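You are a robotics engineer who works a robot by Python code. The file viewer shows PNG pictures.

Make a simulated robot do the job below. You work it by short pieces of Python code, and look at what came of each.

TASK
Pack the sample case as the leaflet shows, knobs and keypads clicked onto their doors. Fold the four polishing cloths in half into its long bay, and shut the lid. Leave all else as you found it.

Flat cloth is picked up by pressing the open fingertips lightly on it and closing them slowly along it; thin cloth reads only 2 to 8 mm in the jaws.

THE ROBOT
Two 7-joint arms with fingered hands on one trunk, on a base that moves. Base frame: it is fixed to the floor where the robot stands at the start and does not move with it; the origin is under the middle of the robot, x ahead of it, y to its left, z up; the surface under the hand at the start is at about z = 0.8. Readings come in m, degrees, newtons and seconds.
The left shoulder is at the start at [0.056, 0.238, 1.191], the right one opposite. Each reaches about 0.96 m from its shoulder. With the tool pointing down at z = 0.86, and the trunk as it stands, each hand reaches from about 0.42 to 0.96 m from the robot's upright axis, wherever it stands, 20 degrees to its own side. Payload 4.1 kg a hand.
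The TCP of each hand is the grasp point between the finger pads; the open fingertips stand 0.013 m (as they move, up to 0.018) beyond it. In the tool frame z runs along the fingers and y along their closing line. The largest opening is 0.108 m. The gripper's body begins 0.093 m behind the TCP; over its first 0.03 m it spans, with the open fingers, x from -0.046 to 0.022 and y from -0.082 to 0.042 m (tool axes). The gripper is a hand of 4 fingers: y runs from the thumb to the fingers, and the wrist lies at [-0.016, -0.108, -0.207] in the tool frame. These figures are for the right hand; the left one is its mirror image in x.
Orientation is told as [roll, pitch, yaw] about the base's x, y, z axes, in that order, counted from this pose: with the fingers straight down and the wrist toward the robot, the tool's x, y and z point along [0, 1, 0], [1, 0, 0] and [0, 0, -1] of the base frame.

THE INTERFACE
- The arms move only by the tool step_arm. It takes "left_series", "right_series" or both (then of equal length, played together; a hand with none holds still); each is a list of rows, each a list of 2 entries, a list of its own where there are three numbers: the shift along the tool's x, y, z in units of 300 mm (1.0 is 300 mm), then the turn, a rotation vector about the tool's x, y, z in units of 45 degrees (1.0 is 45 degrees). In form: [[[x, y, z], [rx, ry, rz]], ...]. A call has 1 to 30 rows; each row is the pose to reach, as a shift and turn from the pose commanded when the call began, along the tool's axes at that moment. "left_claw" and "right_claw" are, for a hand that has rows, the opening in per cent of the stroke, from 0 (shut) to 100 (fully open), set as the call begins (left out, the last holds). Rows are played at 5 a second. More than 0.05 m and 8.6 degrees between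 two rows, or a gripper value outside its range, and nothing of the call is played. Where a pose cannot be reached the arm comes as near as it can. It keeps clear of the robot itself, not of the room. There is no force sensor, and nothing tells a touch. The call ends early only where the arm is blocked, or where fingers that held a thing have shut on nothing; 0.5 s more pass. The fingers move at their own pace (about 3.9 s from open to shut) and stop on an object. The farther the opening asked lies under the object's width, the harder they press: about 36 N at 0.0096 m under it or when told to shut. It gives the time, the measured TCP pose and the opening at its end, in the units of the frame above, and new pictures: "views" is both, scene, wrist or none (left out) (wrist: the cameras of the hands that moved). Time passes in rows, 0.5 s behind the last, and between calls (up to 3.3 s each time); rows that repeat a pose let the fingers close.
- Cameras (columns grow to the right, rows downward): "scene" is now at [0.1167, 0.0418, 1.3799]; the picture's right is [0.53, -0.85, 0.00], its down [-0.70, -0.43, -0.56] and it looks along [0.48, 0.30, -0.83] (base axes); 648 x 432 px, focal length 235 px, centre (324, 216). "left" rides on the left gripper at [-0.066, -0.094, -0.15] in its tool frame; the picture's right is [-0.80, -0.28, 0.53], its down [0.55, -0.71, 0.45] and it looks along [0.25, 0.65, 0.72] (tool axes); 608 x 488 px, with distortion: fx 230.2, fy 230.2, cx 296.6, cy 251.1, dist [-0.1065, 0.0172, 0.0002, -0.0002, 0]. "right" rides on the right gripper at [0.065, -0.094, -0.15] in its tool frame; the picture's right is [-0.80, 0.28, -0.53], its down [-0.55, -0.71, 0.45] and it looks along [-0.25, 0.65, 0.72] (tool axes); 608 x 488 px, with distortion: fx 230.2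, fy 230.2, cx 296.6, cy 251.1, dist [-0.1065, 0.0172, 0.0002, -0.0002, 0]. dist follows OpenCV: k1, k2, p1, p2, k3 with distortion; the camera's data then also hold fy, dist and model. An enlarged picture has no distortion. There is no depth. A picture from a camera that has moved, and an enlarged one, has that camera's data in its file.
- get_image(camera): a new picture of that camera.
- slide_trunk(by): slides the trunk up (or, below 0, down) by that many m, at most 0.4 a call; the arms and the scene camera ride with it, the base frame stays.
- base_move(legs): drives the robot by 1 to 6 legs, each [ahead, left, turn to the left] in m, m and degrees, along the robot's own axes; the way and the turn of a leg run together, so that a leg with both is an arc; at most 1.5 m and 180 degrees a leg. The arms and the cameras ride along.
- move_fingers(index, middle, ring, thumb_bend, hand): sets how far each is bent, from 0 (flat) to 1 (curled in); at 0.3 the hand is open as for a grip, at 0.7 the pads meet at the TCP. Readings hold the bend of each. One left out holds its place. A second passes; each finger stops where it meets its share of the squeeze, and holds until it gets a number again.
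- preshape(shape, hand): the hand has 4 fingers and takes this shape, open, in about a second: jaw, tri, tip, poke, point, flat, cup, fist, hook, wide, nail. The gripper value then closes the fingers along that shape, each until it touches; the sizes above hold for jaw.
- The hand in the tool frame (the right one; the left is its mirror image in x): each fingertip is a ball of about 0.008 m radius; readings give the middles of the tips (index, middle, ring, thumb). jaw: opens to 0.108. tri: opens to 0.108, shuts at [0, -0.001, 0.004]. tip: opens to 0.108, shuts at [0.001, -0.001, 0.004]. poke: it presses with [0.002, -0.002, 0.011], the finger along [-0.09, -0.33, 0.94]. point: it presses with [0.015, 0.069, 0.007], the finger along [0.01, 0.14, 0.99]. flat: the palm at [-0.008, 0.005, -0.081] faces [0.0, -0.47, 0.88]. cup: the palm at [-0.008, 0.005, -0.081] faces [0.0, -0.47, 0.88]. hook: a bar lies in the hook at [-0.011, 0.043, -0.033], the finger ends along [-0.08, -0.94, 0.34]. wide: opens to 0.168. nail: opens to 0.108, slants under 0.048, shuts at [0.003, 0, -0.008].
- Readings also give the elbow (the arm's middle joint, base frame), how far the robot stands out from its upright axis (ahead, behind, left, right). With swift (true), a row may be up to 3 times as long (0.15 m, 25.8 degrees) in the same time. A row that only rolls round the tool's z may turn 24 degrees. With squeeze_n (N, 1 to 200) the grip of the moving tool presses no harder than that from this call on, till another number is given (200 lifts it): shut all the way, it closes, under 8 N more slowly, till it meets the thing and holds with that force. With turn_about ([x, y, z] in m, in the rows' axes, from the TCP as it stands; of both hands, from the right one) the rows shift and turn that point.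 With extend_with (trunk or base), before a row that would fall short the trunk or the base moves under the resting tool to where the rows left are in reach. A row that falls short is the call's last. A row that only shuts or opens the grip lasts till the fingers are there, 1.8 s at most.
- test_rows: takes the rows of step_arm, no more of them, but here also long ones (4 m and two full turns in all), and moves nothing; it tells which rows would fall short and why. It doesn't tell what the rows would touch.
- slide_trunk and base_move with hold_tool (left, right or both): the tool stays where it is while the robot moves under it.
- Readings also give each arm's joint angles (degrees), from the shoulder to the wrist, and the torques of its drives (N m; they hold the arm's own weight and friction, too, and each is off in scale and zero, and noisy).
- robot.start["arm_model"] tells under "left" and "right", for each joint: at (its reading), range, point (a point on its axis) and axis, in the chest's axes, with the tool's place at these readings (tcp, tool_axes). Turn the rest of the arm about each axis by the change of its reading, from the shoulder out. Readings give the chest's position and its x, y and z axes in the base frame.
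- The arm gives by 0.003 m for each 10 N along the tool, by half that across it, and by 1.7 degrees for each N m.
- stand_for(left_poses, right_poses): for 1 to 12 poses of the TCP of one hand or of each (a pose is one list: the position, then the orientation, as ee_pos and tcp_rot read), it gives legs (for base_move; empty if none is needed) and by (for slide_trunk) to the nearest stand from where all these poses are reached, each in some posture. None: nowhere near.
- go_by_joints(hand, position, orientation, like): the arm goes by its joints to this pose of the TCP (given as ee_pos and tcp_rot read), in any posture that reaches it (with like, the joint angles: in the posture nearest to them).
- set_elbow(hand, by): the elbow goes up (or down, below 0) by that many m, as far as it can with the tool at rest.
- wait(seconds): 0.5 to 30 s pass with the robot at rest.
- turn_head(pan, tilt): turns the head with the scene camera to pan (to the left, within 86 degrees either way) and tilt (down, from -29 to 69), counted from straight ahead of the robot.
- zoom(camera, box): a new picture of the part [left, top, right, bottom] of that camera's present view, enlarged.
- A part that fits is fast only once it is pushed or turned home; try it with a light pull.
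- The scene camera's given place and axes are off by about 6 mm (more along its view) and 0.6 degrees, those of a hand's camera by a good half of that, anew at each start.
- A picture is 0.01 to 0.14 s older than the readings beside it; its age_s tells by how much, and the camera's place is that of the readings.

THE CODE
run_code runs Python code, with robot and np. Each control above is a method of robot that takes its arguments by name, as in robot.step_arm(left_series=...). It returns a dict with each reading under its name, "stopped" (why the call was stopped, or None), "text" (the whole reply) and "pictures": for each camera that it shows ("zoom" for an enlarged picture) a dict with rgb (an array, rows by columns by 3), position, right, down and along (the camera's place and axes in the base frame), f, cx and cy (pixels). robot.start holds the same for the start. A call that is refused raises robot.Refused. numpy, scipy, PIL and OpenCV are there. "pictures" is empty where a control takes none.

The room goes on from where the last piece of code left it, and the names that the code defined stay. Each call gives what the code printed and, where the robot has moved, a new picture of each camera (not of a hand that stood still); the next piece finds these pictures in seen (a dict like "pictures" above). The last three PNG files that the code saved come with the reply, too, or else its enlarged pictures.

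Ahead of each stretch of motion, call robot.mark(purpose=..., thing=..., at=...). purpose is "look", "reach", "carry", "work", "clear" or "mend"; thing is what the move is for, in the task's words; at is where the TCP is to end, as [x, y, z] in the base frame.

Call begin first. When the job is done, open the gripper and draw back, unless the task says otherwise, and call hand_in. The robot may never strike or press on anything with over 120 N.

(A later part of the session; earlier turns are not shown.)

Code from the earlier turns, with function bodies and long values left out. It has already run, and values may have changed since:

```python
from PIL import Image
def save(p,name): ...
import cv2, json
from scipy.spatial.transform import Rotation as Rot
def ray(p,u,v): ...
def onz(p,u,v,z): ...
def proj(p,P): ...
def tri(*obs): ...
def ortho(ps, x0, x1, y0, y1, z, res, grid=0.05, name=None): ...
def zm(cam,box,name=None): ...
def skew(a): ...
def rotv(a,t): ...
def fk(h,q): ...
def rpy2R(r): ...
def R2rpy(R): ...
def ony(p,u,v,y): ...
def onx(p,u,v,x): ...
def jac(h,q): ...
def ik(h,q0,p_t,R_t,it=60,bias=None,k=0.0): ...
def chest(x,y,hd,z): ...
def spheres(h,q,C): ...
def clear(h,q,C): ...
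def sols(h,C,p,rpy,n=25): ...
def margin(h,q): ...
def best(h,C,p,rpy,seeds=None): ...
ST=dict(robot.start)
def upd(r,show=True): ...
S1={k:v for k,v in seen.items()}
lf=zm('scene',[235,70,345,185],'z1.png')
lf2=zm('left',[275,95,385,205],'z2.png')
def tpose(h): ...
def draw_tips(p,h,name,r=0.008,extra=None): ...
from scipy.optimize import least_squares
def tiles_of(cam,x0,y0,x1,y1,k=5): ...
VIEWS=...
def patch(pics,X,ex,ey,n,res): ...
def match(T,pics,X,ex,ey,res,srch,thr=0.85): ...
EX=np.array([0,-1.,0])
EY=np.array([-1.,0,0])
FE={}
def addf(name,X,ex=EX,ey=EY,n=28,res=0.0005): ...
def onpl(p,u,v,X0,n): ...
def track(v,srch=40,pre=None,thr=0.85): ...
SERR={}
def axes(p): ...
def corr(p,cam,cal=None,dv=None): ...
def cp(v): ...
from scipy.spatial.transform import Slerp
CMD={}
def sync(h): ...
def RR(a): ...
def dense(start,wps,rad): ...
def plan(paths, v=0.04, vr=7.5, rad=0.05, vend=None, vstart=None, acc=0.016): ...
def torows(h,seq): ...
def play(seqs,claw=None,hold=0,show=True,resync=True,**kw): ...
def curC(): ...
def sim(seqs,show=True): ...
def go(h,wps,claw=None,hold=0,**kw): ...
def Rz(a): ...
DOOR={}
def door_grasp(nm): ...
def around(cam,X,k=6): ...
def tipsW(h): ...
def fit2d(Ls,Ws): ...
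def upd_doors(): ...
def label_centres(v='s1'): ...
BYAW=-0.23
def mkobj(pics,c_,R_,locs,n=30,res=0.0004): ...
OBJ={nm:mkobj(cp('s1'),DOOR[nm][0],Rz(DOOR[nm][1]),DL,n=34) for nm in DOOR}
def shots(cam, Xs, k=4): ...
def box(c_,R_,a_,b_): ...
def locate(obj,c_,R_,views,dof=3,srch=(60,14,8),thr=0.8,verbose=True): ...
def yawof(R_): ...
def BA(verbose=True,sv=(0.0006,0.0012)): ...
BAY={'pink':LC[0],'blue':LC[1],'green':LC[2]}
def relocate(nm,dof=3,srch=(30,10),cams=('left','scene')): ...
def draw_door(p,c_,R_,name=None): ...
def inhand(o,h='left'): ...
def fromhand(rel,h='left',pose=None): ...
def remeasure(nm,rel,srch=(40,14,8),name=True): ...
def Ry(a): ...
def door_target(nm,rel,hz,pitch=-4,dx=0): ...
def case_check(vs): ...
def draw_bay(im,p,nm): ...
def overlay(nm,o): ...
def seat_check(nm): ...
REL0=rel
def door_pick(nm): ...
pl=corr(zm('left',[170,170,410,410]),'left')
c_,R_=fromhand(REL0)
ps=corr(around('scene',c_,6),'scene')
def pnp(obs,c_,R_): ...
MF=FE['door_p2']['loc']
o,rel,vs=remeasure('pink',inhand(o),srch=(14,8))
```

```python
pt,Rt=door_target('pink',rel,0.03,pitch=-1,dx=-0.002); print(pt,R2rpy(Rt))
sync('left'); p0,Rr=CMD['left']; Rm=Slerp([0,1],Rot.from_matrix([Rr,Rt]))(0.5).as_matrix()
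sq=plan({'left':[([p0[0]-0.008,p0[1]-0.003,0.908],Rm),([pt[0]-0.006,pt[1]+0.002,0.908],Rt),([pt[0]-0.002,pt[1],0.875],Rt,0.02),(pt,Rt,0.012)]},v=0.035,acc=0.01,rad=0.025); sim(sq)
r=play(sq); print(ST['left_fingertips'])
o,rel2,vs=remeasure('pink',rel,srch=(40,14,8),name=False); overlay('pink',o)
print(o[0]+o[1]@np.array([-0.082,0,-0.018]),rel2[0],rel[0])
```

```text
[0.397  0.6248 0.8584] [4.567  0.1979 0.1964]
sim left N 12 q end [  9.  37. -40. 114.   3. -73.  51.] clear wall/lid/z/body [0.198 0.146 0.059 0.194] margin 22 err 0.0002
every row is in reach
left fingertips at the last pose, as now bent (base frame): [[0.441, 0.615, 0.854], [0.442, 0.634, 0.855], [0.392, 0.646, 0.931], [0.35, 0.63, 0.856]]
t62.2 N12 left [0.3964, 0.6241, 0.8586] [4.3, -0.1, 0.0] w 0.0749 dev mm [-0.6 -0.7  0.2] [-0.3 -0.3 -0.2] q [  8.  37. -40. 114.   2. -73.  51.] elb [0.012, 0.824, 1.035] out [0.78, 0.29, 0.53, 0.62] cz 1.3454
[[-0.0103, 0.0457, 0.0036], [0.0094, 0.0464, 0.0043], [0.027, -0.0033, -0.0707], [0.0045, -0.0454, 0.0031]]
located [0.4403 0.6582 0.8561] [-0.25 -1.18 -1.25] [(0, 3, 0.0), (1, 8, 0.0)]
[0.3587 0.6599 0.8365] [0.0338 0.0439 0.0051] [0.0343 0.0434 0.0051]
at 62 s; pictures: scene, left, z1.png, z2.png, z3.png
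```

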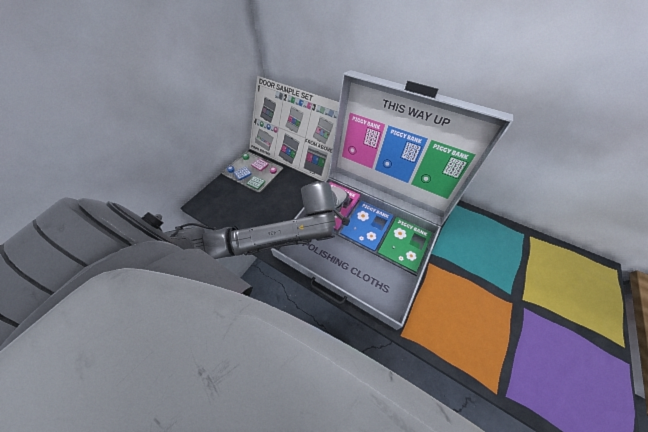

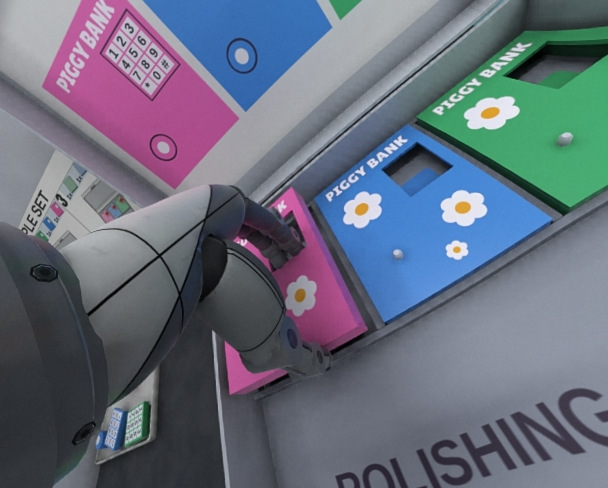

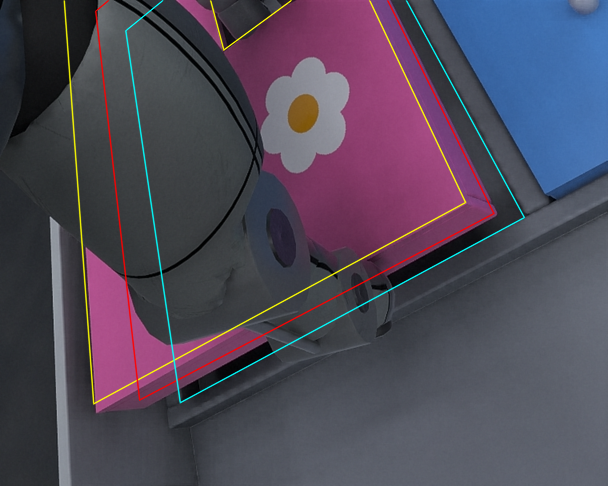

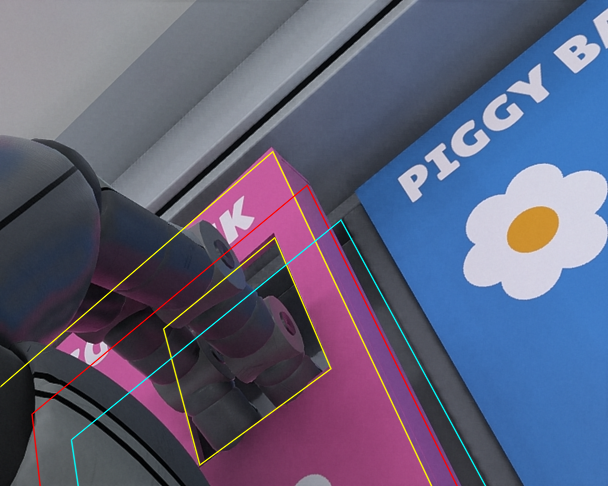

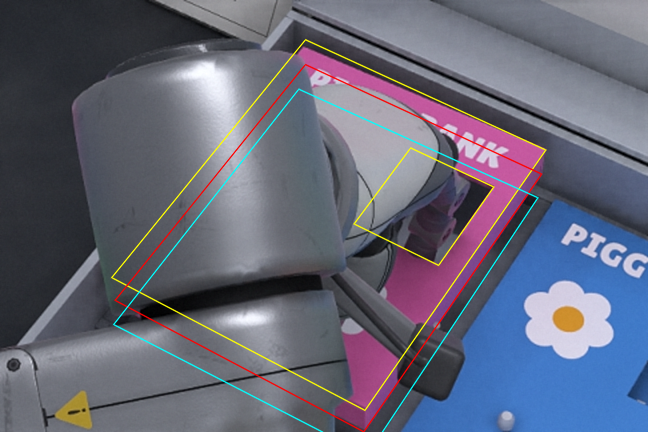

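```python
p1=corr(zm('left',[200,255,400,415]),'left'); p2=corr(zm('left',[220,150,380,278]),'left'); p3=corr(around('scene',o[0],8),'scene')
o=pnp([(p1,(96,412),(-.082,.065,0)),(p1,(466,203),(-.082,-.065,0)),(p1,(303,113),MF),(p2,(272,148),(.082,-.065,0)),(p2,(274,234),(.0506,-.0548,0)),(p2,(330,368),(-.0006,-.0548,0)),(p2,(202,464),(-.0006,-.0113,0)),(p3,(301,47),(.082,.065,0)),(p3,(546,151),(.082,-.065,0))],*o)
rel=inhand(o)
Image.fromarray(draw_bay(draw_door(p1,*o),p1,'pink')).save('z1.png');Image.fromarray(draw_bay(draw_door(p3,*o),p3,'pink')).save('z3.png')
c_=BAY['blue']+[0,0,0.018]
for cm in('left','scene'): locate(OBJ['blue'],c_,Rz(BYAW),[shots(cm,box(c_,np.eye(3),0.10,0.08),4)],dof=3,srch=(14,8))
pt,Rt=door_target('pink',rel,0.004,pitch=-0.5); print(pt,R2rpy(Rt))
```

```text
pnp [0.4377 0.6569 0.8577] [-2.2319 -0.0675 -0.9069] [0.2 0.2 0.3 0.2 0.3 0.5 0.8 1.2 0.3]
located [0.441  0.5173 0.8245] [ 0.  -0.  -0.4] [(0, 0, 0.2), (0, 1, 0.1), (0, 2, 0.1), (0, 3, 0.2), (0, 4, 0.2), (0, 5, 0.1), (0, 6, 0.1), (0, 7, 0.1), (0, 8, 0.2)]
located [0.4412 0.5186 0.8245] [ 0.   0.  -0.4] [(0, 0, 0.1), (0, 1, 0.0), (0, 2, 0.0), (0, 3, 0.0), (0, 4, 0.0), (0, 5, 0.0), (0, 6, 0.0), (0, 7, 0.0), (0, 8, 0.1)]
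[0.4015 0.6263 0.8285] [ 6.5248 -0.5677  0.675 ]
at 62 s; pictures: z1.png, z3.png
```

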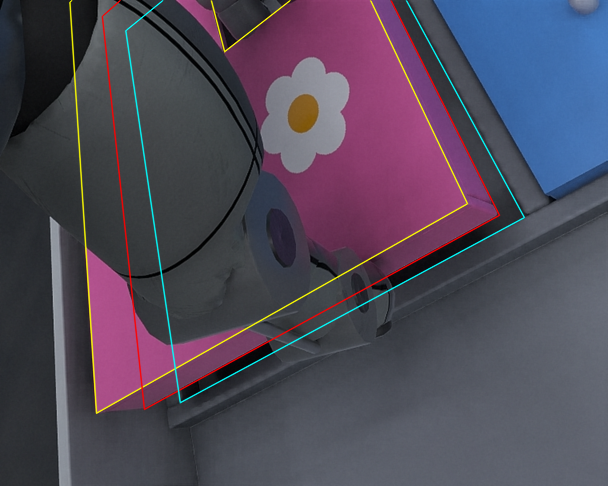

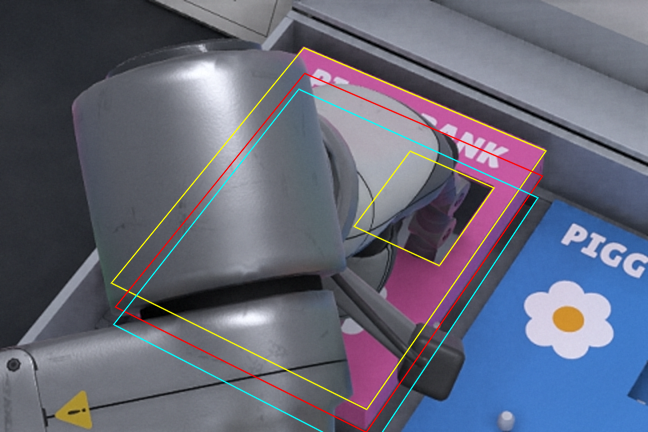

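```python
sync('left'); pt=pt+[-0.0002,-0.0009,0.0005]
r=go('left',[(pt+[0,0,0.014],Rt),(pt,Rt,0.005)],v=0.008,rad=0.003)
if ST['left_ee_pos'][2]-pt[2]<0.002:
    r=play({'left':[CMD['left']]},claw=92)
o=seat_check('pink')
```

```text
t63.9 N5 left [0.4013, 0.6253, 0.8288] [6.7, -0.3, 0.6] w 0.0749 dev mm [ 0.  -0.1 -0.2] [ 0.2  0.3 -0.1] q [  9.  35. -42. 109.  -2. -70.  52.] elb [0.014, 0.813, 1.029] out [0.78, 0.29, 0.52, 0.62] cz 1.3458
t65.6 N1 left [0.4016, 0.6253, 0.8292] [6.8, -0.3, 0.5] w 0.099 dev mm [ 0.3 -0.1  0.2] [ 0.3  0.3 -0.2] q [  9.  35. -42. 109.  -2. -70.  52.] elb [0.014, 0.813, 1.029] out [0.78, 0.29, 0.52, 0.62] cz 1.3458
locate: too few 1
at 66 s; pictures: scene, left, z1.png, z2.png, z3.png
```

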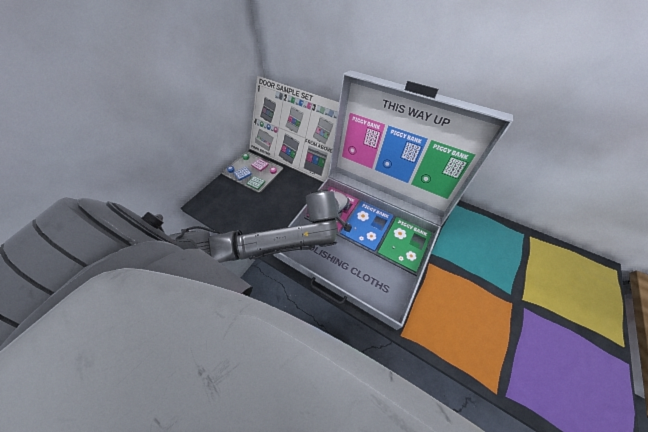

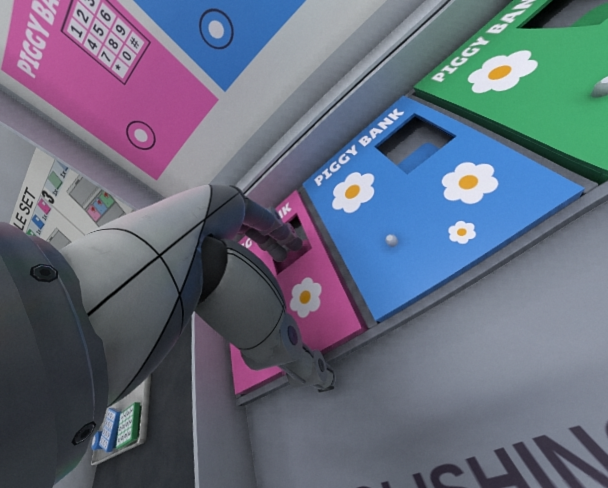

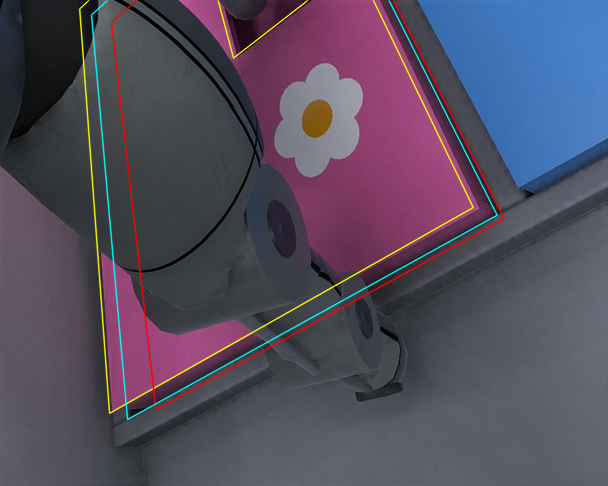

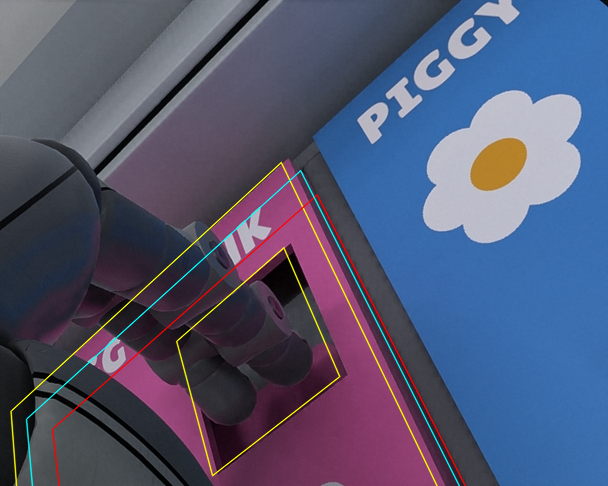

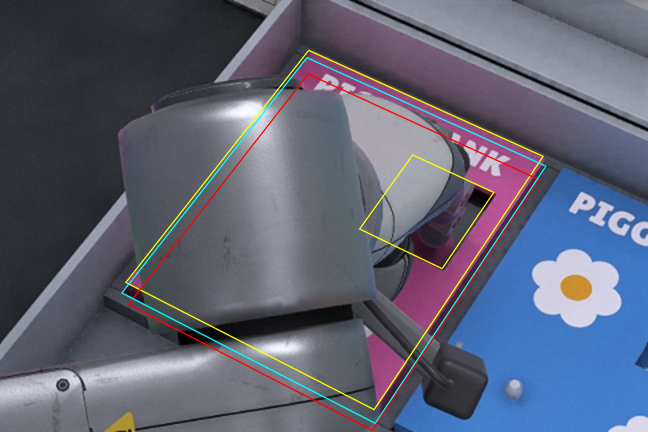

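```python
TS=shots('scene',box(np.array([0.44,1.05,0.82]),np.eye(3),0.10,0.12),8)
ZK=FE['tray_pk']['P'][2]; print(ZK,[FE[k]['P'] for k in('tray_pk','tray_bk','tray_gk')])
ortho(TS,0.34,0.55,0.93,1.17,ZK,0.00025,grid=0.02,name='o1.png');
ts=corr(around('scene',np.array([0.44,1.05,0.82]),10),'scene'); save(ts,'z1.png')
tlft=corr(zm('left',[80,385,180,470]),'left'); save(tlft,'z2.png')
```

```text
0.8199909435708136 [array([0.4817, 1.0483, 0.82  ]), array([0.4068, 1.0782, 0.82  ]), array([0.3937, 0.9935, 0.8201])]
at 66 s; pictures: o1.png, z1.png, z2.png
```

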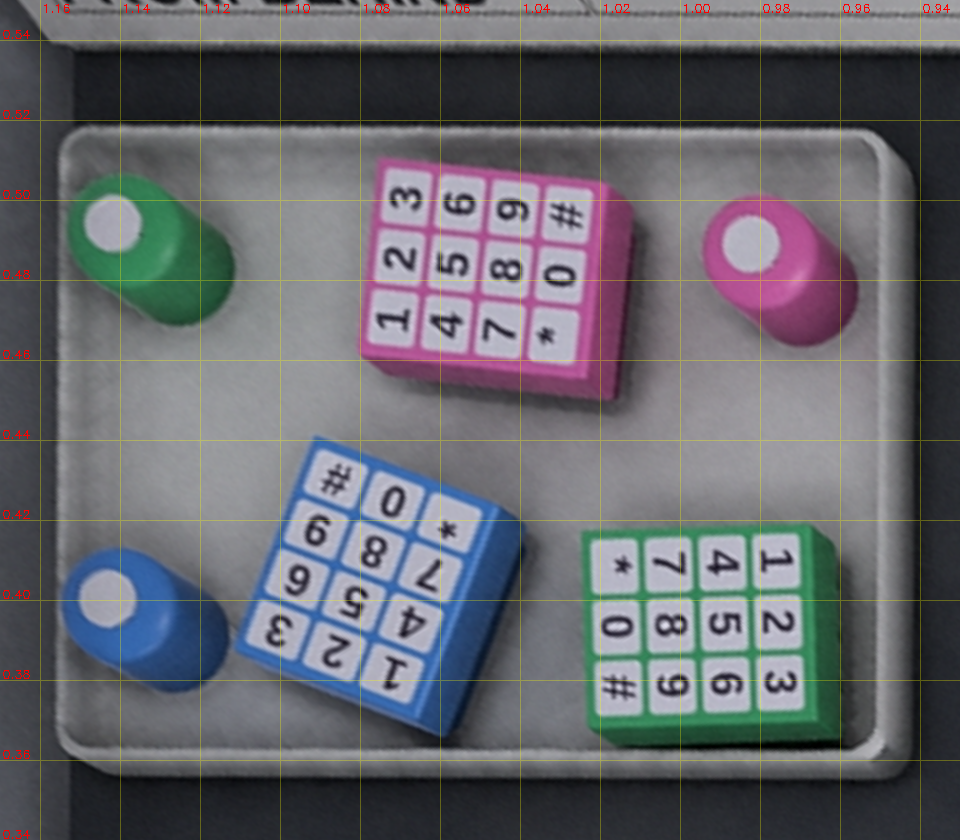

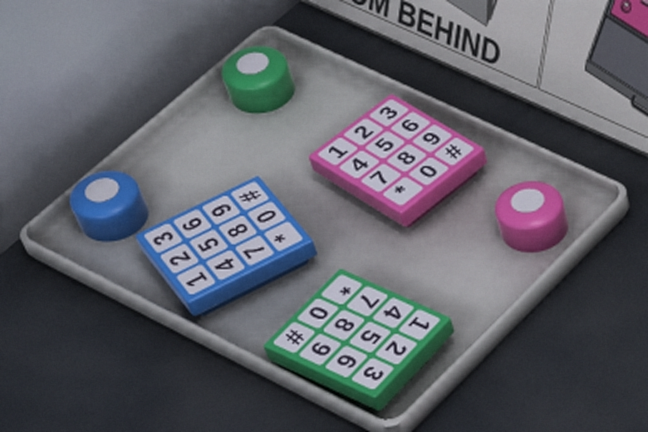

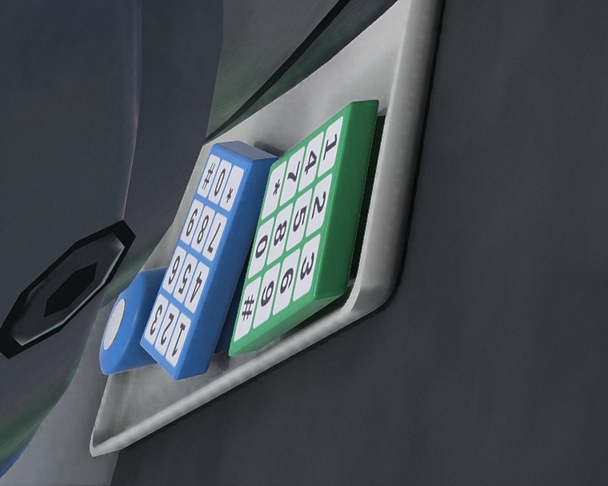

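```python
print('rim near-left',tri((ts,24,237),(tlft,93,447)))
print('blue knob dot',tri((ts,101,190),(tlft,114,322)))
print('green kp near-left top',tri((ts,264,346),(tlft,229,355)),'far-right top',tri((ts,447,316),(tlft,351,102)),'far-right bot',tri((ts,453,331),(tlft,379,101)))
ortho(TS,0.34,0.55,0.93,1.17,0.812,0.00025,grid=0.01,name='o1.png');
ortho([tlft],0.34,0.55,0.93,1.17,0.812,0.00025,grid=0.01,name='o2.png');
ortho(cp('l1'),0.34,0.55,0.93,1.17,0.812,0.00025,grid=0.01,name='o3.png');
```

```text
rim near-left (array([0.3674, 1.1599, 0.8115]), [0.0, 0.0])
blue knob dot (array([0.4   , 1.1426, 0.8205]), [0.0002, 0.0002])
green kp near-left top (array([0.3684, 1.0231, 0.8191]), [0.0002, 0.0002]) far-right top (array([0.4201, 0.9704, 0.8181]), [0.0002, 0.0002]) far-right bot (array([0.4193, 0.9687, 0.8105]), [0.0004, 0.0004])
at 66 s; pictures: o1.png, o2.png, o3.png
```

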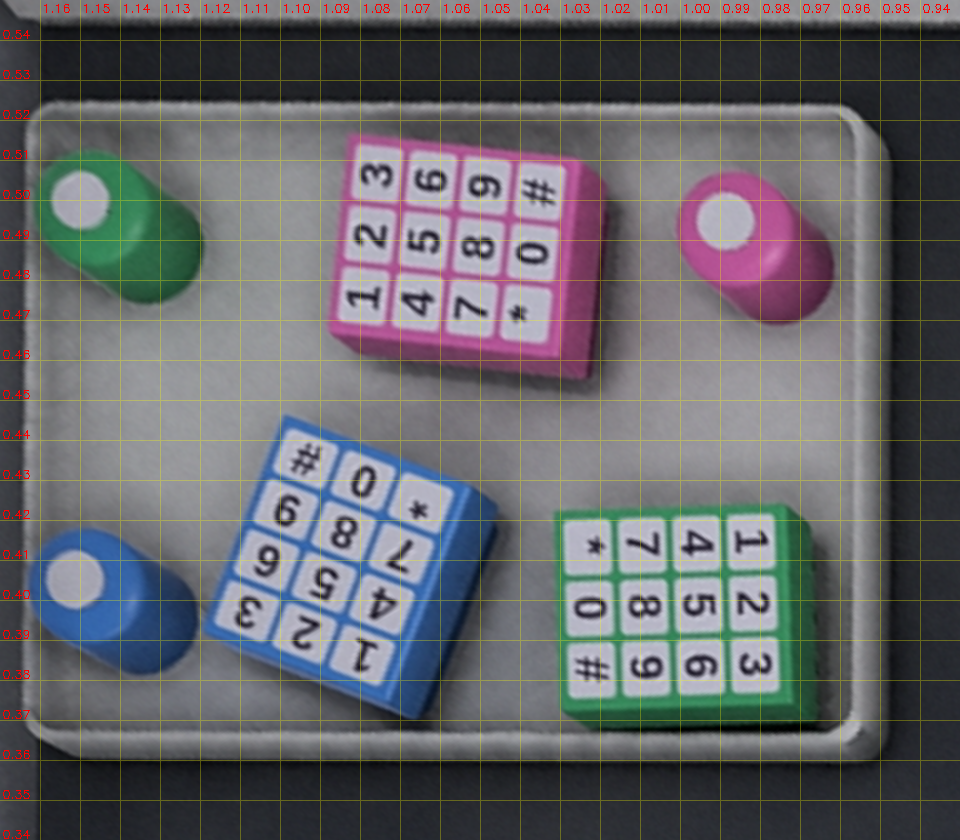

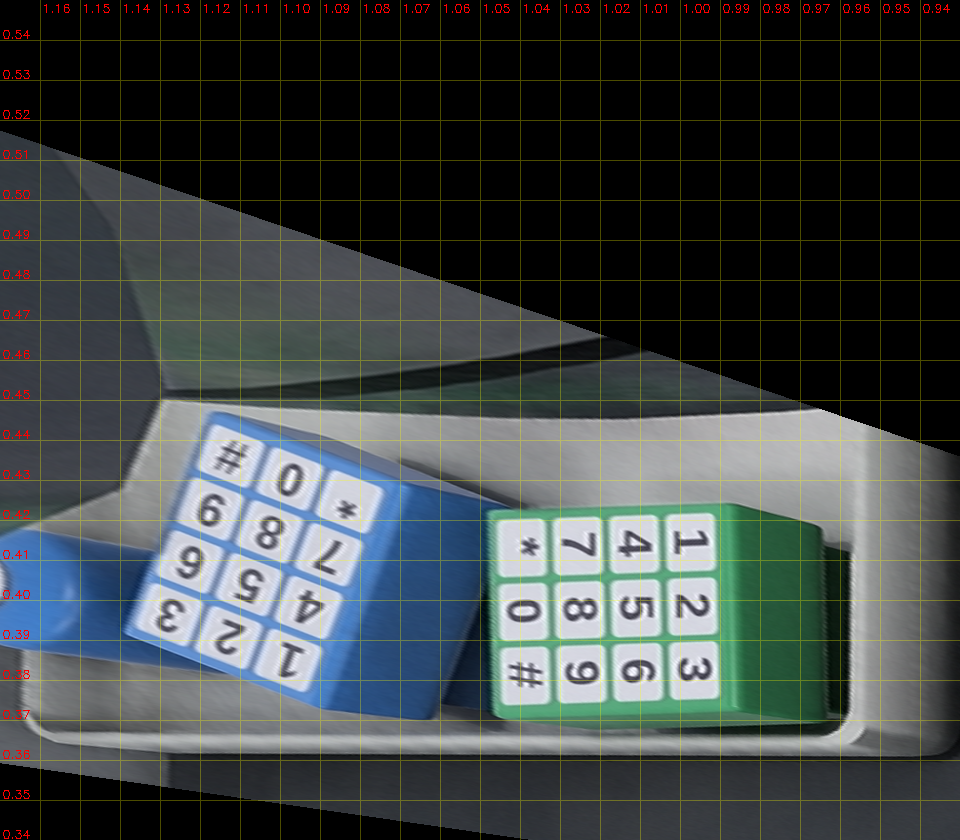

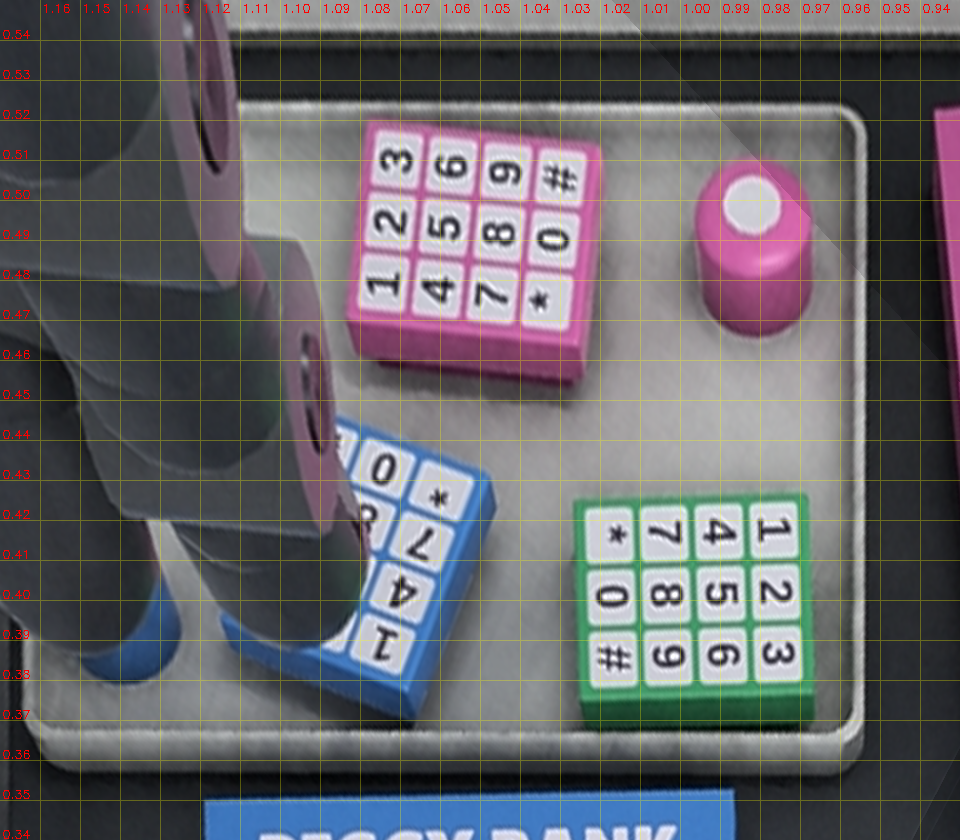

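```python
print('leaflet top-left',tri((corr(lf,'scene'),205,22),(corr(S1['left'],'left'),205,151)))
print('leaflet bottom-right',tri((corr(lf,'scene'),455,416),(corr(lf2,'left'),489,237)))
print('F of FROM',tri((corr(lf,'scene'),385,259),(corr(lf2,'left'),216,192)))
KP={}
for nm,px in dict(pink=[(360,352),(378,157),(586,378),(603,183)],green=[(811,525),(818,721),(582,531),(589,727)],blue=[(418,718),(235,648),(497,505),(315,436)]).items():
    # top-left(1), top-right(3), bottom-left(*), bottom-right(#)
    Q=np.array([[0.55-r_*0.00025,1.17-c_*0.00025] for c_,r_ in px]); d=Q[0]+Q[1]-Q[2]-Q[3]; e_=Q[0]+Q[2]-Q[1]-Q[3]
    KP[nm]=(np.r_[Q.mean(0),ZK],np.degrees(np.arctan2(d[1]-e_[0],d[0]+e_[1]))); print(nm,KP[nm],np.linalg.norm(d)/2,np.linalg.norm(e_)/2)
ims=[]
for nm in KP:
    c_,y_=KP[nm]; T,_=patch(TS,c_,Rz(y_)@EX,Rz(y_)@EY,170,0.0002); ims.append(T)
im=np.hstack(ims).astype(np.uint8); im=cv2.cvtColor(im,cv2.COLOR_GRAY2RGB)
for i in range(3):
    cv2.rectangle(im,(341*i+170-122,170-142),(341*i+170+122,170+142),(255,255,0),1); cv2.drawMarker(im,(341*i+170,170),(255,0,0),0,340,1)
Image.fromarray(im).save('o1.png')
```

```text
leaflet top-left (array([0.7035, 1.1702, 1.0621]), [0.0017, 0.0017])
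leaflet bottom-right (array([0.5409, 0.7574, 0.8156]), [0.0046, 0.0046])
F of FROM (array([0.6166, 0.8903, 0.925 ]), [0.001, 0.001])
pink (array([0.4831, 1.0496, 0.82  ]), np.float64(84.09385888622961)) 0.05674848566261489 0.04894592041222639
green (array([0.3935, 0.995 , 0.82  ]), np.float64(-88.24796950197837)) 0.05726964728370509 0.049031240041426644
blue (array([0.4058, 1.0784, 0.82  ]), np.float64(159.3327626670014)) 0.056721082941001776 0.048821422039919946
at 66 s; pictures: o1.png
```

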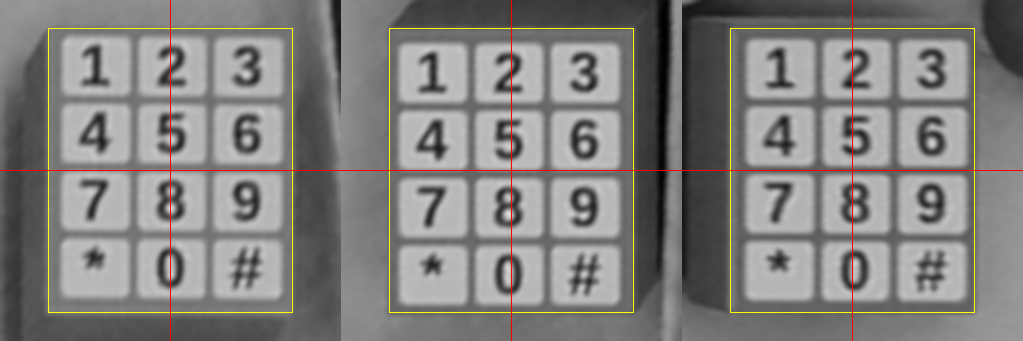

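```python
KL=[(0.0134*(1.5-i),0.0152*(1-j)) for i in range(4) for j in range(3)]
off=dict(pink=(0.0004,-0.0004),green=(-0.0006,0.0004),blue=(0.0002,-0.0006))
c_,y_=KP['pink']; KP['pink']=(c_+Rz(y_)@np.r_[off['pink'],0],y_)
ref=mkobj(TS,KP['pink'][0],Rz(KP['pink'][1]),KL,n=26,res=0.00025)
for nm in('green','blue'):
    o=locate(ref,KP[nm][0],Rz(KP[nm][1]),[TS],dof=3,srch=(12,6),thr=0.7); KP[nm]=(o[0],yawof(o[1]))
for nm in KP: OBJ['k'+nm]=mkobj(TS,KP[nm][0],Rz(KP[nm][1]),KL,n=26,res=0.00025)
print(KP)
sync('left'); p0,Rr=CMD['left']; g,yw=KP['pink']
sq=plan({'left':[(p0+[0,0,0.025],Rr,0.015),([p0[0]+0.005,p0[1]+0.03,0.897],8),([g[0]-0.005,g[1]-0.01,0.89],yw),([g[0],g[1],0.845],yw,0.025)]},rad=0.04,vr=8.2); sim(sq)
```

```text
located [0.3938 0.9959 0.82  ] [  0.     0.   -87.87] [(0, 0, 0.0), (0, 1, 0.0), (0, 2, 0.0), (0, 3, 0.0), (0, 4, 0.0), (0, 5, 0.0), (0, 6, 0.0), (0, 7, 0.0), (0, 8, 0.0), (0, 9, 0.0), (0, 10, 0.0), (0, 11, 0.0)]
located [0.4062 1.0792 0.82  ] [ -0.   -0.  159.4] [(0, 0, 0.0), (0, 1, 0.0), (0, 2, 0.1), (0, 3, 0.0), (0, 4, 0.0), (0, 5, 0.0), (0, 6, 0.0), (0, 7, 0.0), (0, 8, 0.0), (0, 9, 0.1), (0, 10, 0.0), (0, 11, 0.0)]
{'pink': (array([0.4836, 1.0499, 0.82  ]), np.float64(84.09385888622961)), 'green': (array([0.3938, 0.9959, 0.82  ]), np.float64(-87.87495595821426)), 'blue': (array([0.4062, 1.0792, 0.82  ]), np.float64(159.4030609775478))}
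sim left N 16 q end [ 29.  39. -13.  49.   6. -72.  86.] clear wall/lid/z/body [0.122 0.077 0.042 0.189] margin 27 err 0.0001
every row is in reach
left fingertips at the last pose, as now bent (base frame): [[0.496, 1.107, 0.839], [0.478, 1.108, 0.839], [0.454, 1.047, 0.903], [0.469, 0.995, 0.841]]
at 66 s; pictures: scene
```

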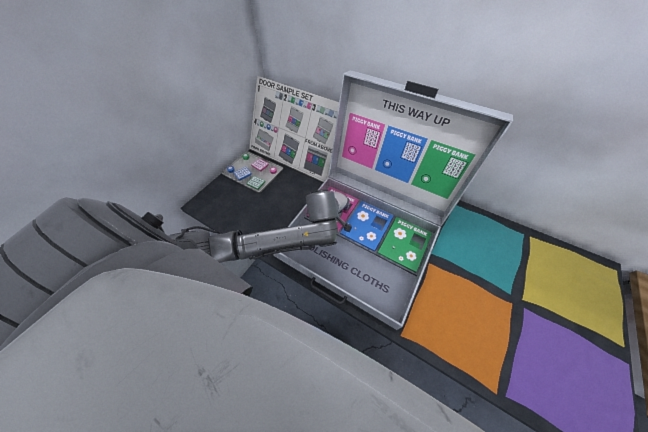

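```python
robot.mark(purpose='reach',thing='pink keypad',at=[g[0],g[1],0.82])
sq=plan({'left':[(p0+[0,0,0.028],Rr,0.02),([p0[0]+0.005,p0[1]+0.03,0.897],8),([g[0]-0.005,g[1]-0.01,0.89],yw),([g[0],g[1],0.845],yw,0.025)]},rad=0.03,vr=8.2,vstart=0.012)
r=play(sq,claw=62); print(ST['left_fingertips'])
def kp_look(nm,c_,R_,dof=3,srch=(22,10,6),cams=('left','scene'),each=True):
    vs=[shots(cm,box(c_,R_,0.04,0.04),6 if cm!='scene' else 8) for cm in cams]; out=[]
    if each:
        for v,cm in zip(vs,cams): print(cm,end=' '); out.append(locate(OBJ['k'+nm],c_,R_,[v],dof=dof,srch=srch,thr=0.75))
    else: out=locate(OBJ['k'+nm],c_,R_,vs,dof=dof,srch=srch,thr=0.75)
    return out,vs
out,vs=kp_look('pink',g,Rz(yw))
f1=corr(zm('left',[220,200,400,350]),'left'); draw_tips(f1,'left','z1.png')
f3=corr(around('scene',g,8),'scene'); draw_tips(f3,'left','z3.png')
DIN={}
for nm in BAY:
    c_=BAY[nm]+[0,0,0.0183]; o=locate(OBJ[nm],c_,Rz(BYAW),[shots('scene',box(c_,np.eye(3),0.10,0.08),6)],dof=3,srch=(14,8)); DIN[nm]=(o[0],yawof(o[1]))
```

```text
t69.3 N16 left [0.4816, 1.0516, 0.8432] [-0.2, 0.5, 84.4] w 0.0658 dev mm [-2.   1.7 -1.8] [-0.5 -0.1  0.3] q [ 28.  39. -12.  51.   6. -73.  86.] elb [0.136, 0.829, 1.099] out [0.78, 0.29, 0.76, 0.62] cz 1.3457
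[[-0.0084, 0.0405, 0.0042], [0.0086, 0.0411, 0.0039], [0.0265, -0.0068, -0.0603], [0.0039, -0.0409, 0.0023]]
left located [0.4868 1.0474 0.82  ] [-0.    0.   84.07] [(0, 0, 0.1), (0, 1, 0.1), (0, 2, 0.0), (0, 3, 0.0), (0, 4, 0.0), (0, 5, 0.0), (0, 6, 0.0), (0, 7, 0.1), (0, 8, 0.1), (0, 10, 0.1), (0, 11, 0.1)]
scene locate: too few 0
located [0.4422 0.6584 0.8248] [ 0.    0.   -0.64] [(0, 0, 0.0), (0, 1, 0.0), (0, 2, 0.1), (0, 3, 0.0), (0, 4, 0.1), (0, 5, 0.0), (0, 6, 0.0), (0, 7, 0.1), (0, 8, 0.1)]
located [0.4409 0.5183 0.8248] [ 0.    0.   -0.41] [(0, 0, 0.1), (0, 1, 0.0), (0, 2, 0.1), (0, 3, 0.0), (0, 4, 0.0), (0, 5, 0.0), (0, 6, 0.0), (0, 7, 0.0), (0, 8, 0.1)]
located [0.4402 0.3766 0.8248] [ 0.    0.   -0.23] [(0, 0, 0.1), (0, 1, 0.0), (0, 2, 0.1), (0, 3, 0.0), (0, 4, 0.1), (0, 5, 0.0), (0, 6, 0.0), (0, 7, 0.0), (0, 8, 0.0)]
at 69 s; pictures: scene, left, z1.png, z3.png
```

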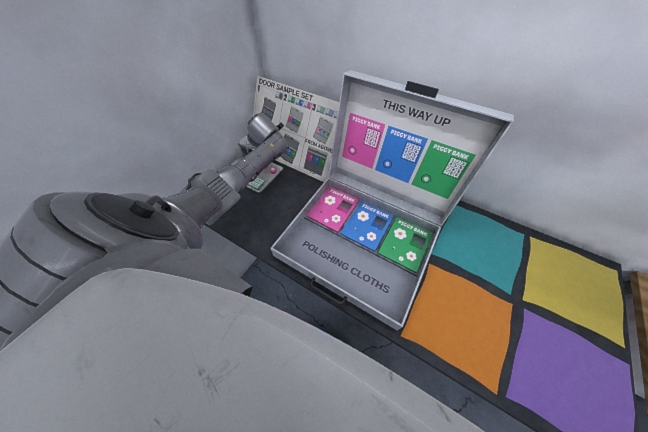

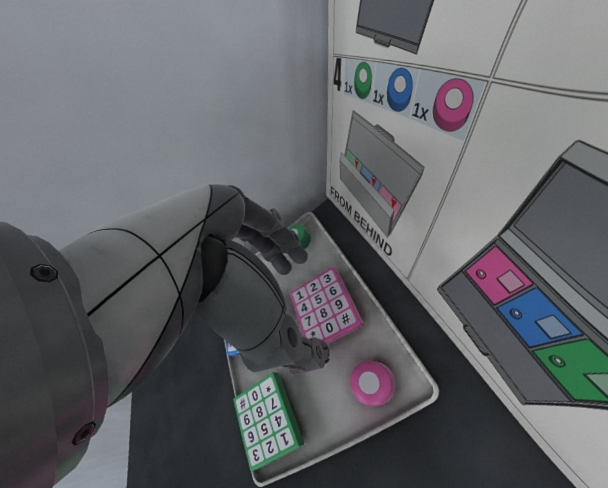

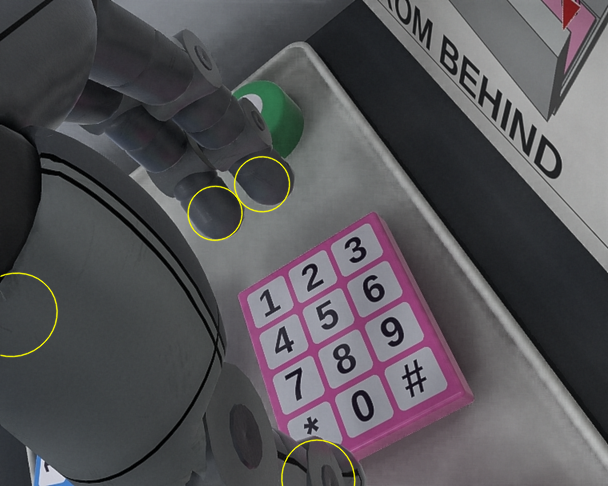

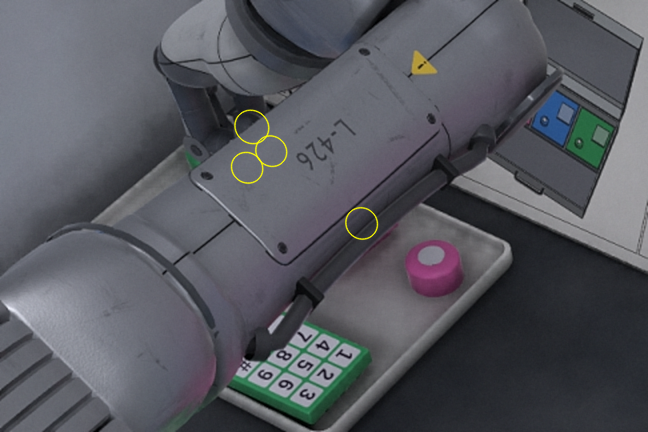

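```python
s1c=cp('s1')
def addf2(name,X,ex=EX,ey=EY,n=28,res=0.0003,view='s1'):
    raw=VIEWS[view]['pics']; cc=[corr(p,VIEWS[view]['cam'],dv=SERR.get(view)) for p in raw]
    T,p=patch(cc,X,ex,ey,n,res)
    if T is not None:
        i=[k for k,q in enumerate(cc) if q is p][0]; FE[name]=dict(X=X,ex=ex,ey=ey,T=T,res=res,obs={view:(raw[i],proj(p,X))},c=True)
def track2(v,pre,srch=16,thr=0.8):
    raw=VIEWS[v]['pics']; cc=[corr(p,VIEWS[v]['cam']) for p in raw]; k=[]
    for nm,f in FE.items():
        if nm.startswith(pre):
            m=match(f['T'],cc,f.get('P',f['X']),f['ex'],f['ey'],f['res'],srch,thr)
            if m: f['obs'][v]=(raw[[i for i,q in enumerate(cc) if q is m[0]][0]],m[1]); k.append(nm)
    return k
for nm in('pink','green'):
    for j in(0,2,9,11): addf2('kk_%s%d'%(nm,j),KP[nm][0]+Rz(KP[nm][1])@np.r_[KL[j],0],n=22)
VIEWS['l4']=dict(cam='left',stand=1,pics=tiles_of('left',220,200,440,488,k=3))
print(track2('l4','kk_',srch=20),track2('l1','kk_'),track2('s0','kk_'))
old={n:f.get('P',f['X']).copy() for n,f in FE.items()}
BA()
for n in('door_g1','kk_pink0','kk_green0','case_0'): print(n,FE[n]['P'],np.round((FE[n]['P']-old[n])*1e3,1))
```

```text
['kk_pink0', 'kk_pink2', 'kk_pink11', 'kk_green0', 'kk_green2', 'kk_green9', 'kk_green11'] ['kk_pink0', 'kk_pink2', 'kk_pink9', 'kk_pink11', 'kk_green0', 'kk_green2', 'kk_green9', 'kk_green11'] ['kk_pink0', 'kk_pink2', 'kk_pink9', 'kk_pink11', 'kk_green0', 'kk_green2', 'kk_green9', 'kk_green11']
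median err mm 0.05 n 163 bad 0
scene [-3.5  1.  11.  -0.9  0.7  4.8] sd [1.4 1.7 1.6 1.9 1.7 1.7]
left [-3.8  0.5  4.9 -0.1  4.2 -1.8] sd [0.6 0.6 1.  1.7 1.6 1.5]
right [-0.  0.  0.  0.  0. -0.] sd [2.5 2.5 4.  3.5 3.5 3.5]
last view l4 [-0.5  0.6  0.4  0.6  0.5  0. ]
door_g1 [0.2725 0.8788 0.8187] [ 1.6  0.4 -0.9]
kk_pink0 [0.4725 1.0717 0.8188] [ 2.   0.2 -1.2]
kk_green0 [0.4114 0.9765 0.819 ] [ 1.7  0.1 -1. ]
case_0 [0.4507 0.6839 0.8053] [ 1.4  0.1 -0.9]
at 69 s; pictures: 507_zoom.png, 508_zoom.png, 509_zoom.png
```

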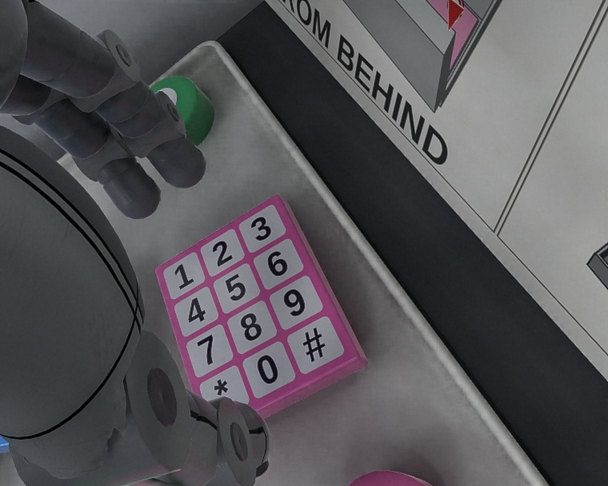

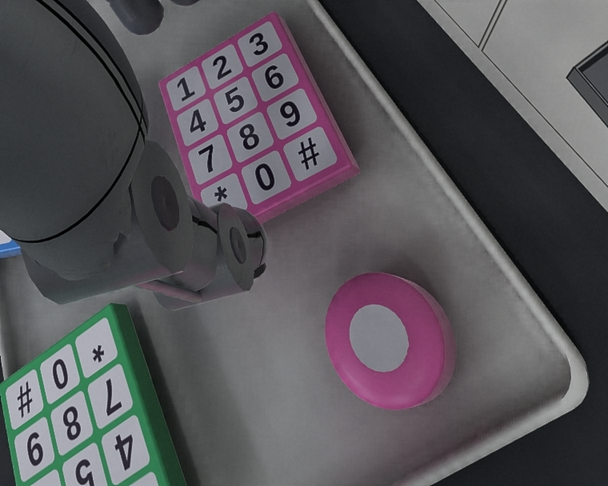

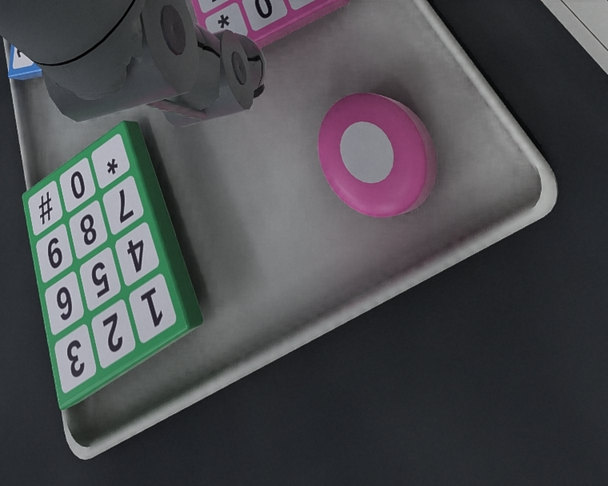

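```python
shk=FE['kk_green0']['P']-old['kk_green0']; shc=FE['case_0']['P']-old['case_0']
for nm in KP: KP[nm]=(KP[nm][0]+shk,KP[nm][1])
for nm in BAY: BAY[nm]=BAY[nm]+shc; DIN[nm]=(DIN[nm][0]+shc,DIN[nm][1])
ZK=KP['pink'][0][2]
out,vs=kp_look('pink',KP['pink'][0],Rz(KP['pink'][1]),cams=('left',)); g=out[0][0].copy(); yw=yawof(out[0][1])
def kp_pick(nm,g,yw,z=0.8187):
    sync('left'); go('left',[([g[0],g[1],0.834],yw),([g[0],g[1],z],yw)],v=0.011,rad=0.003)
    if abs(ST['left_ee_pos'][2]-z)>0.002: print('not down'); return False
    r=play({'left':[CMD['left']]},claw=30,squeeze_n=12)
    if r['stopped']: return False
    robot.mark(purpose='carry',thing=nm+' keypad',at=list(DIN[nm][0]+[0.025,-0.033,0.012]))
    p0,Rr=CMD['left']; go('left',[(p0+[0,0,0.025],Rr)],v=0.012,vend=0.008); print(ST['left_fingertips']); return True
if kp_pick('pink',g,yw):
    o,vs=kp_look('pink',g+[0,0,0.025],Rz(yw),dof=6,each=False)
    f1=corr(zm('left',[220,220,400,370]),'left'); draw_tips(f1,'left','z1.png')
```

```text
left located [0.4863 1.0491 0.819 ] [-0.    0.   83.95] [(0, 0, 0.1), (0, 1, 0.1), (0, 2, 0.0), (0, 3, 0.0), (0, 4, 0.0), (0, 5, 0.0), (0, 6, 0.0), (0, 7, 0.0), (0, 8, 0.1), (0, 10, 0.0), (0, 11, 0.1)]
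t70.3 N3 left [0.487, 1.0487, 0.8188] [0.1, 0.1, 83.9] w 0.0658 dev mm [ 0.7 -0.4  0.1] [-0.1  0.1 -0. ] q [ 30.  37. -14.  44.   5. -68.  87.] elb [0.15, 0.816, 1.1] out [0.78, 0.29, 0.76, 0.62] cz 1.3458
t71.6 N1 left [0.4872, 1.0486, 0.8189] [0.1, 0.0, 83.9] w 0.0526 dev mm [ 0.9 -0.5  0.2] [ 0.   0.1 -0. ] q [ 30.  37. -14.  44.   5. -68.  87.] elb [0.15, 0.816, 1.1] out [0.78, 0.29, 0.75, 0.62] cz 1.3457
t72.7 N3 left [0.487, 1.0483, 0.844] [0.1, 0.0, 83.9] w 0.0525 dev mm [ 0.7 -0.8  0.3] [ 0.   0.1 -0. ] q [ 29.  38. -12.  50.   5. -73.  86.] elb [0.141, 0.825, 1.1] out [0.78, 0.29, 0.75, 0.62] cz 1.3457
[[-0.0097, 0.0339, 0.0049], [0.009, 0.0345, 0.005], [0.0264, -0.0043, -0.0705], [0.0032, -0.0343, 0.0024]]
located [0.4868 1.0483 0.8443] [ 0.54  0.48 83.44] [(0, 1, 0.0), (0, 2, 0.0), (0, 4, 0.0), (0, 5, 0.0), (0, 7, 0.0), (0, 8, 0.0), (0, 10, 0.0), (0, 11, 0.0)]
at 73 s; pictures: scene, left, z1.png
```

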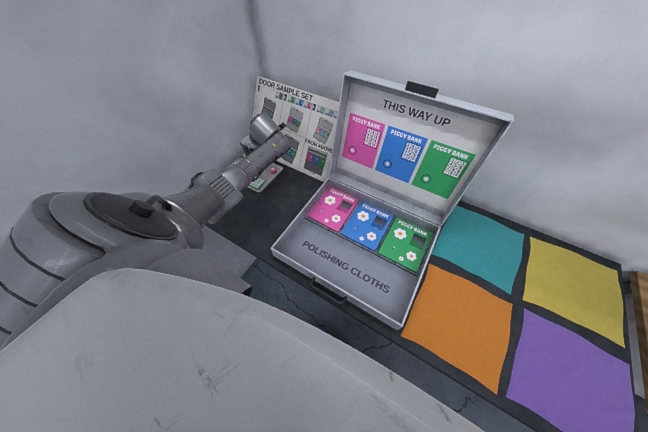

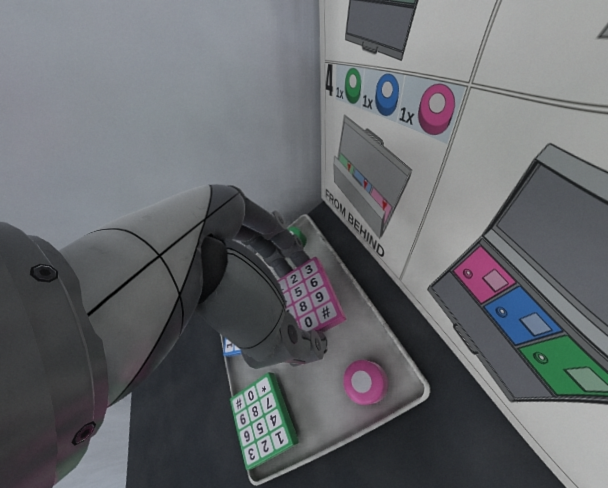

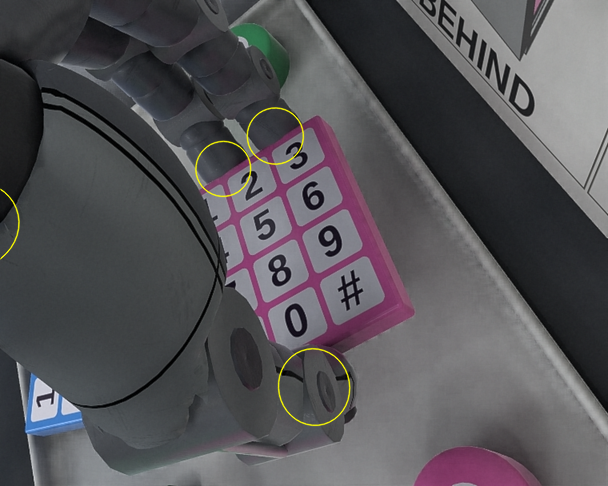

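```python
krel=inhand(o); WIN=np.array([0.025,-0.033,0])
def kp_target(nm,krel,hz,dpose=None):
    c_,y_=dpose or DIN[nm]; Rd=Rz(y_); Rt=Rd@krel[1].T; return c_+Rd@WIN+[0,0,0.009+hz]-Rt@krel[0],Rt
pt,Rt=kp_target('pink',krel,0.014); print(pt,R2rpy(Rt))
sync('left'); p0,Rr=CMD['left']
sq=plan({'left':[([p0[0]-0.005,p0[1]-0.03,0.895],76),([pt[0]-0.008,pt[1]+0.01,0.895],Rt),(pt,Rt,0.02)]},vr=8.2,rad=0.035); sim(sq)
r=play(sq)
def door_look(nm,cam='left',dof=3):
    c_,y_=DIN[nm]; v=shots(cam,box(c_,np.eye(3),0.10,0.08),4 if cam!='scene' else 6); print(nm,cam,end=' '); return locate(OBJ[nm],c_,Rz(y_),[v],dof=dof,srch=(14,8)),v
ok,vs=kp_look('pink',*fromhand(krel),dof=6,each=False,cams=('left',),srch=(12,6))
dp,v=door_look('pink'); db,_=door_look('blue'); door_look('blue','scene'); print(DIN)
p1=corr(zm('left',[230,220,410,370]),'left'); draw_door(p1,DIN['pink'][0],Rz(DIN['pink'][1]),'z1.png');
```

```text
[0.4682 0.625  0.8466] [-0.442  -0.4769 -0.1714]
sim left N 15 q end [ 14.  33. -36. 102.  10. -65.  46.] clear wall/lid/z/body [0.131 0.066 0.046 0.211] margin 34 err 0.0001
every row is in reach
left fingertips at the last pose, as now bent (base frame): [[0.501, 0.615, 0.841], [0.501, 0.634, 0.841], [0.463, 0.652, 0.915], [0.432, 0.628, 0.841]]
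t76.2 N15 left [0.4671, 0.6244, 0.8445] [-0.3, -0.5, -0.4] w 0.0526 dev mm [-1.1 -0.6 -2.1] [ 0.1 -0.  -0.2] q [ 15.  34. -37. 102.  10. -64.  48.] elb [0.057, 0.807, 1.038] out [0.78, 0.29, 0.52, 0.62] cz 1.3448
located [0.4675 0.626  0.8448] [ 0.09 -0.29 -0.8 ] [(0, 1, 0.0), (0, 2, 0.0), (0, 4, 0.0), (0, 5, 0.0), (0, 7, 0.0), (0, 8, 0.0), (0, 10, 0.0), (0, 11, 0.0)]
pink left located [0.4433 0.6573 0.8238] [-0.   -0.   -1.22] [(0, 3, 0.0), (0, 4, 0.0)]
blue left located [0.4418 0.5177 0.8238] [-0.   -0.   -0.47] [(0, 0, 0.1), (0, 1, 0.1), (0, 2, 0.1), (0, 3, 0.2), (0, 4, 0.1), (0, 5, 0.1), (0, 6, 0.1), (0, 7, 0.1), (0, 8, 0.1)]
blue scene located [0.4419 0.5183 0.8238] [ 0.    0.   -0.48] [(0, 0, 0.1), (0, 1, 0.0), (0, 2, 0.1), (0, 3, 0.0), (0, 4, 0.1), (0, 5, 0.0), (0, 6, 0.0), (0, 7, 0.0), (0, 8, 0.0)]
{'pink': (array([0.4436, 0.6585, 0.8238]), np.float64(-0.6351714445884107)), 'blue': (array([0.4423, 0.5185, 0.8238]), np.float64(-0.4101651149336909)), 'green': (array([0.4416, 0.3767, 0.8238]), np.float64(-0.23310253179853116))}
at 76 s; pictures: scene, left, z1.png
```

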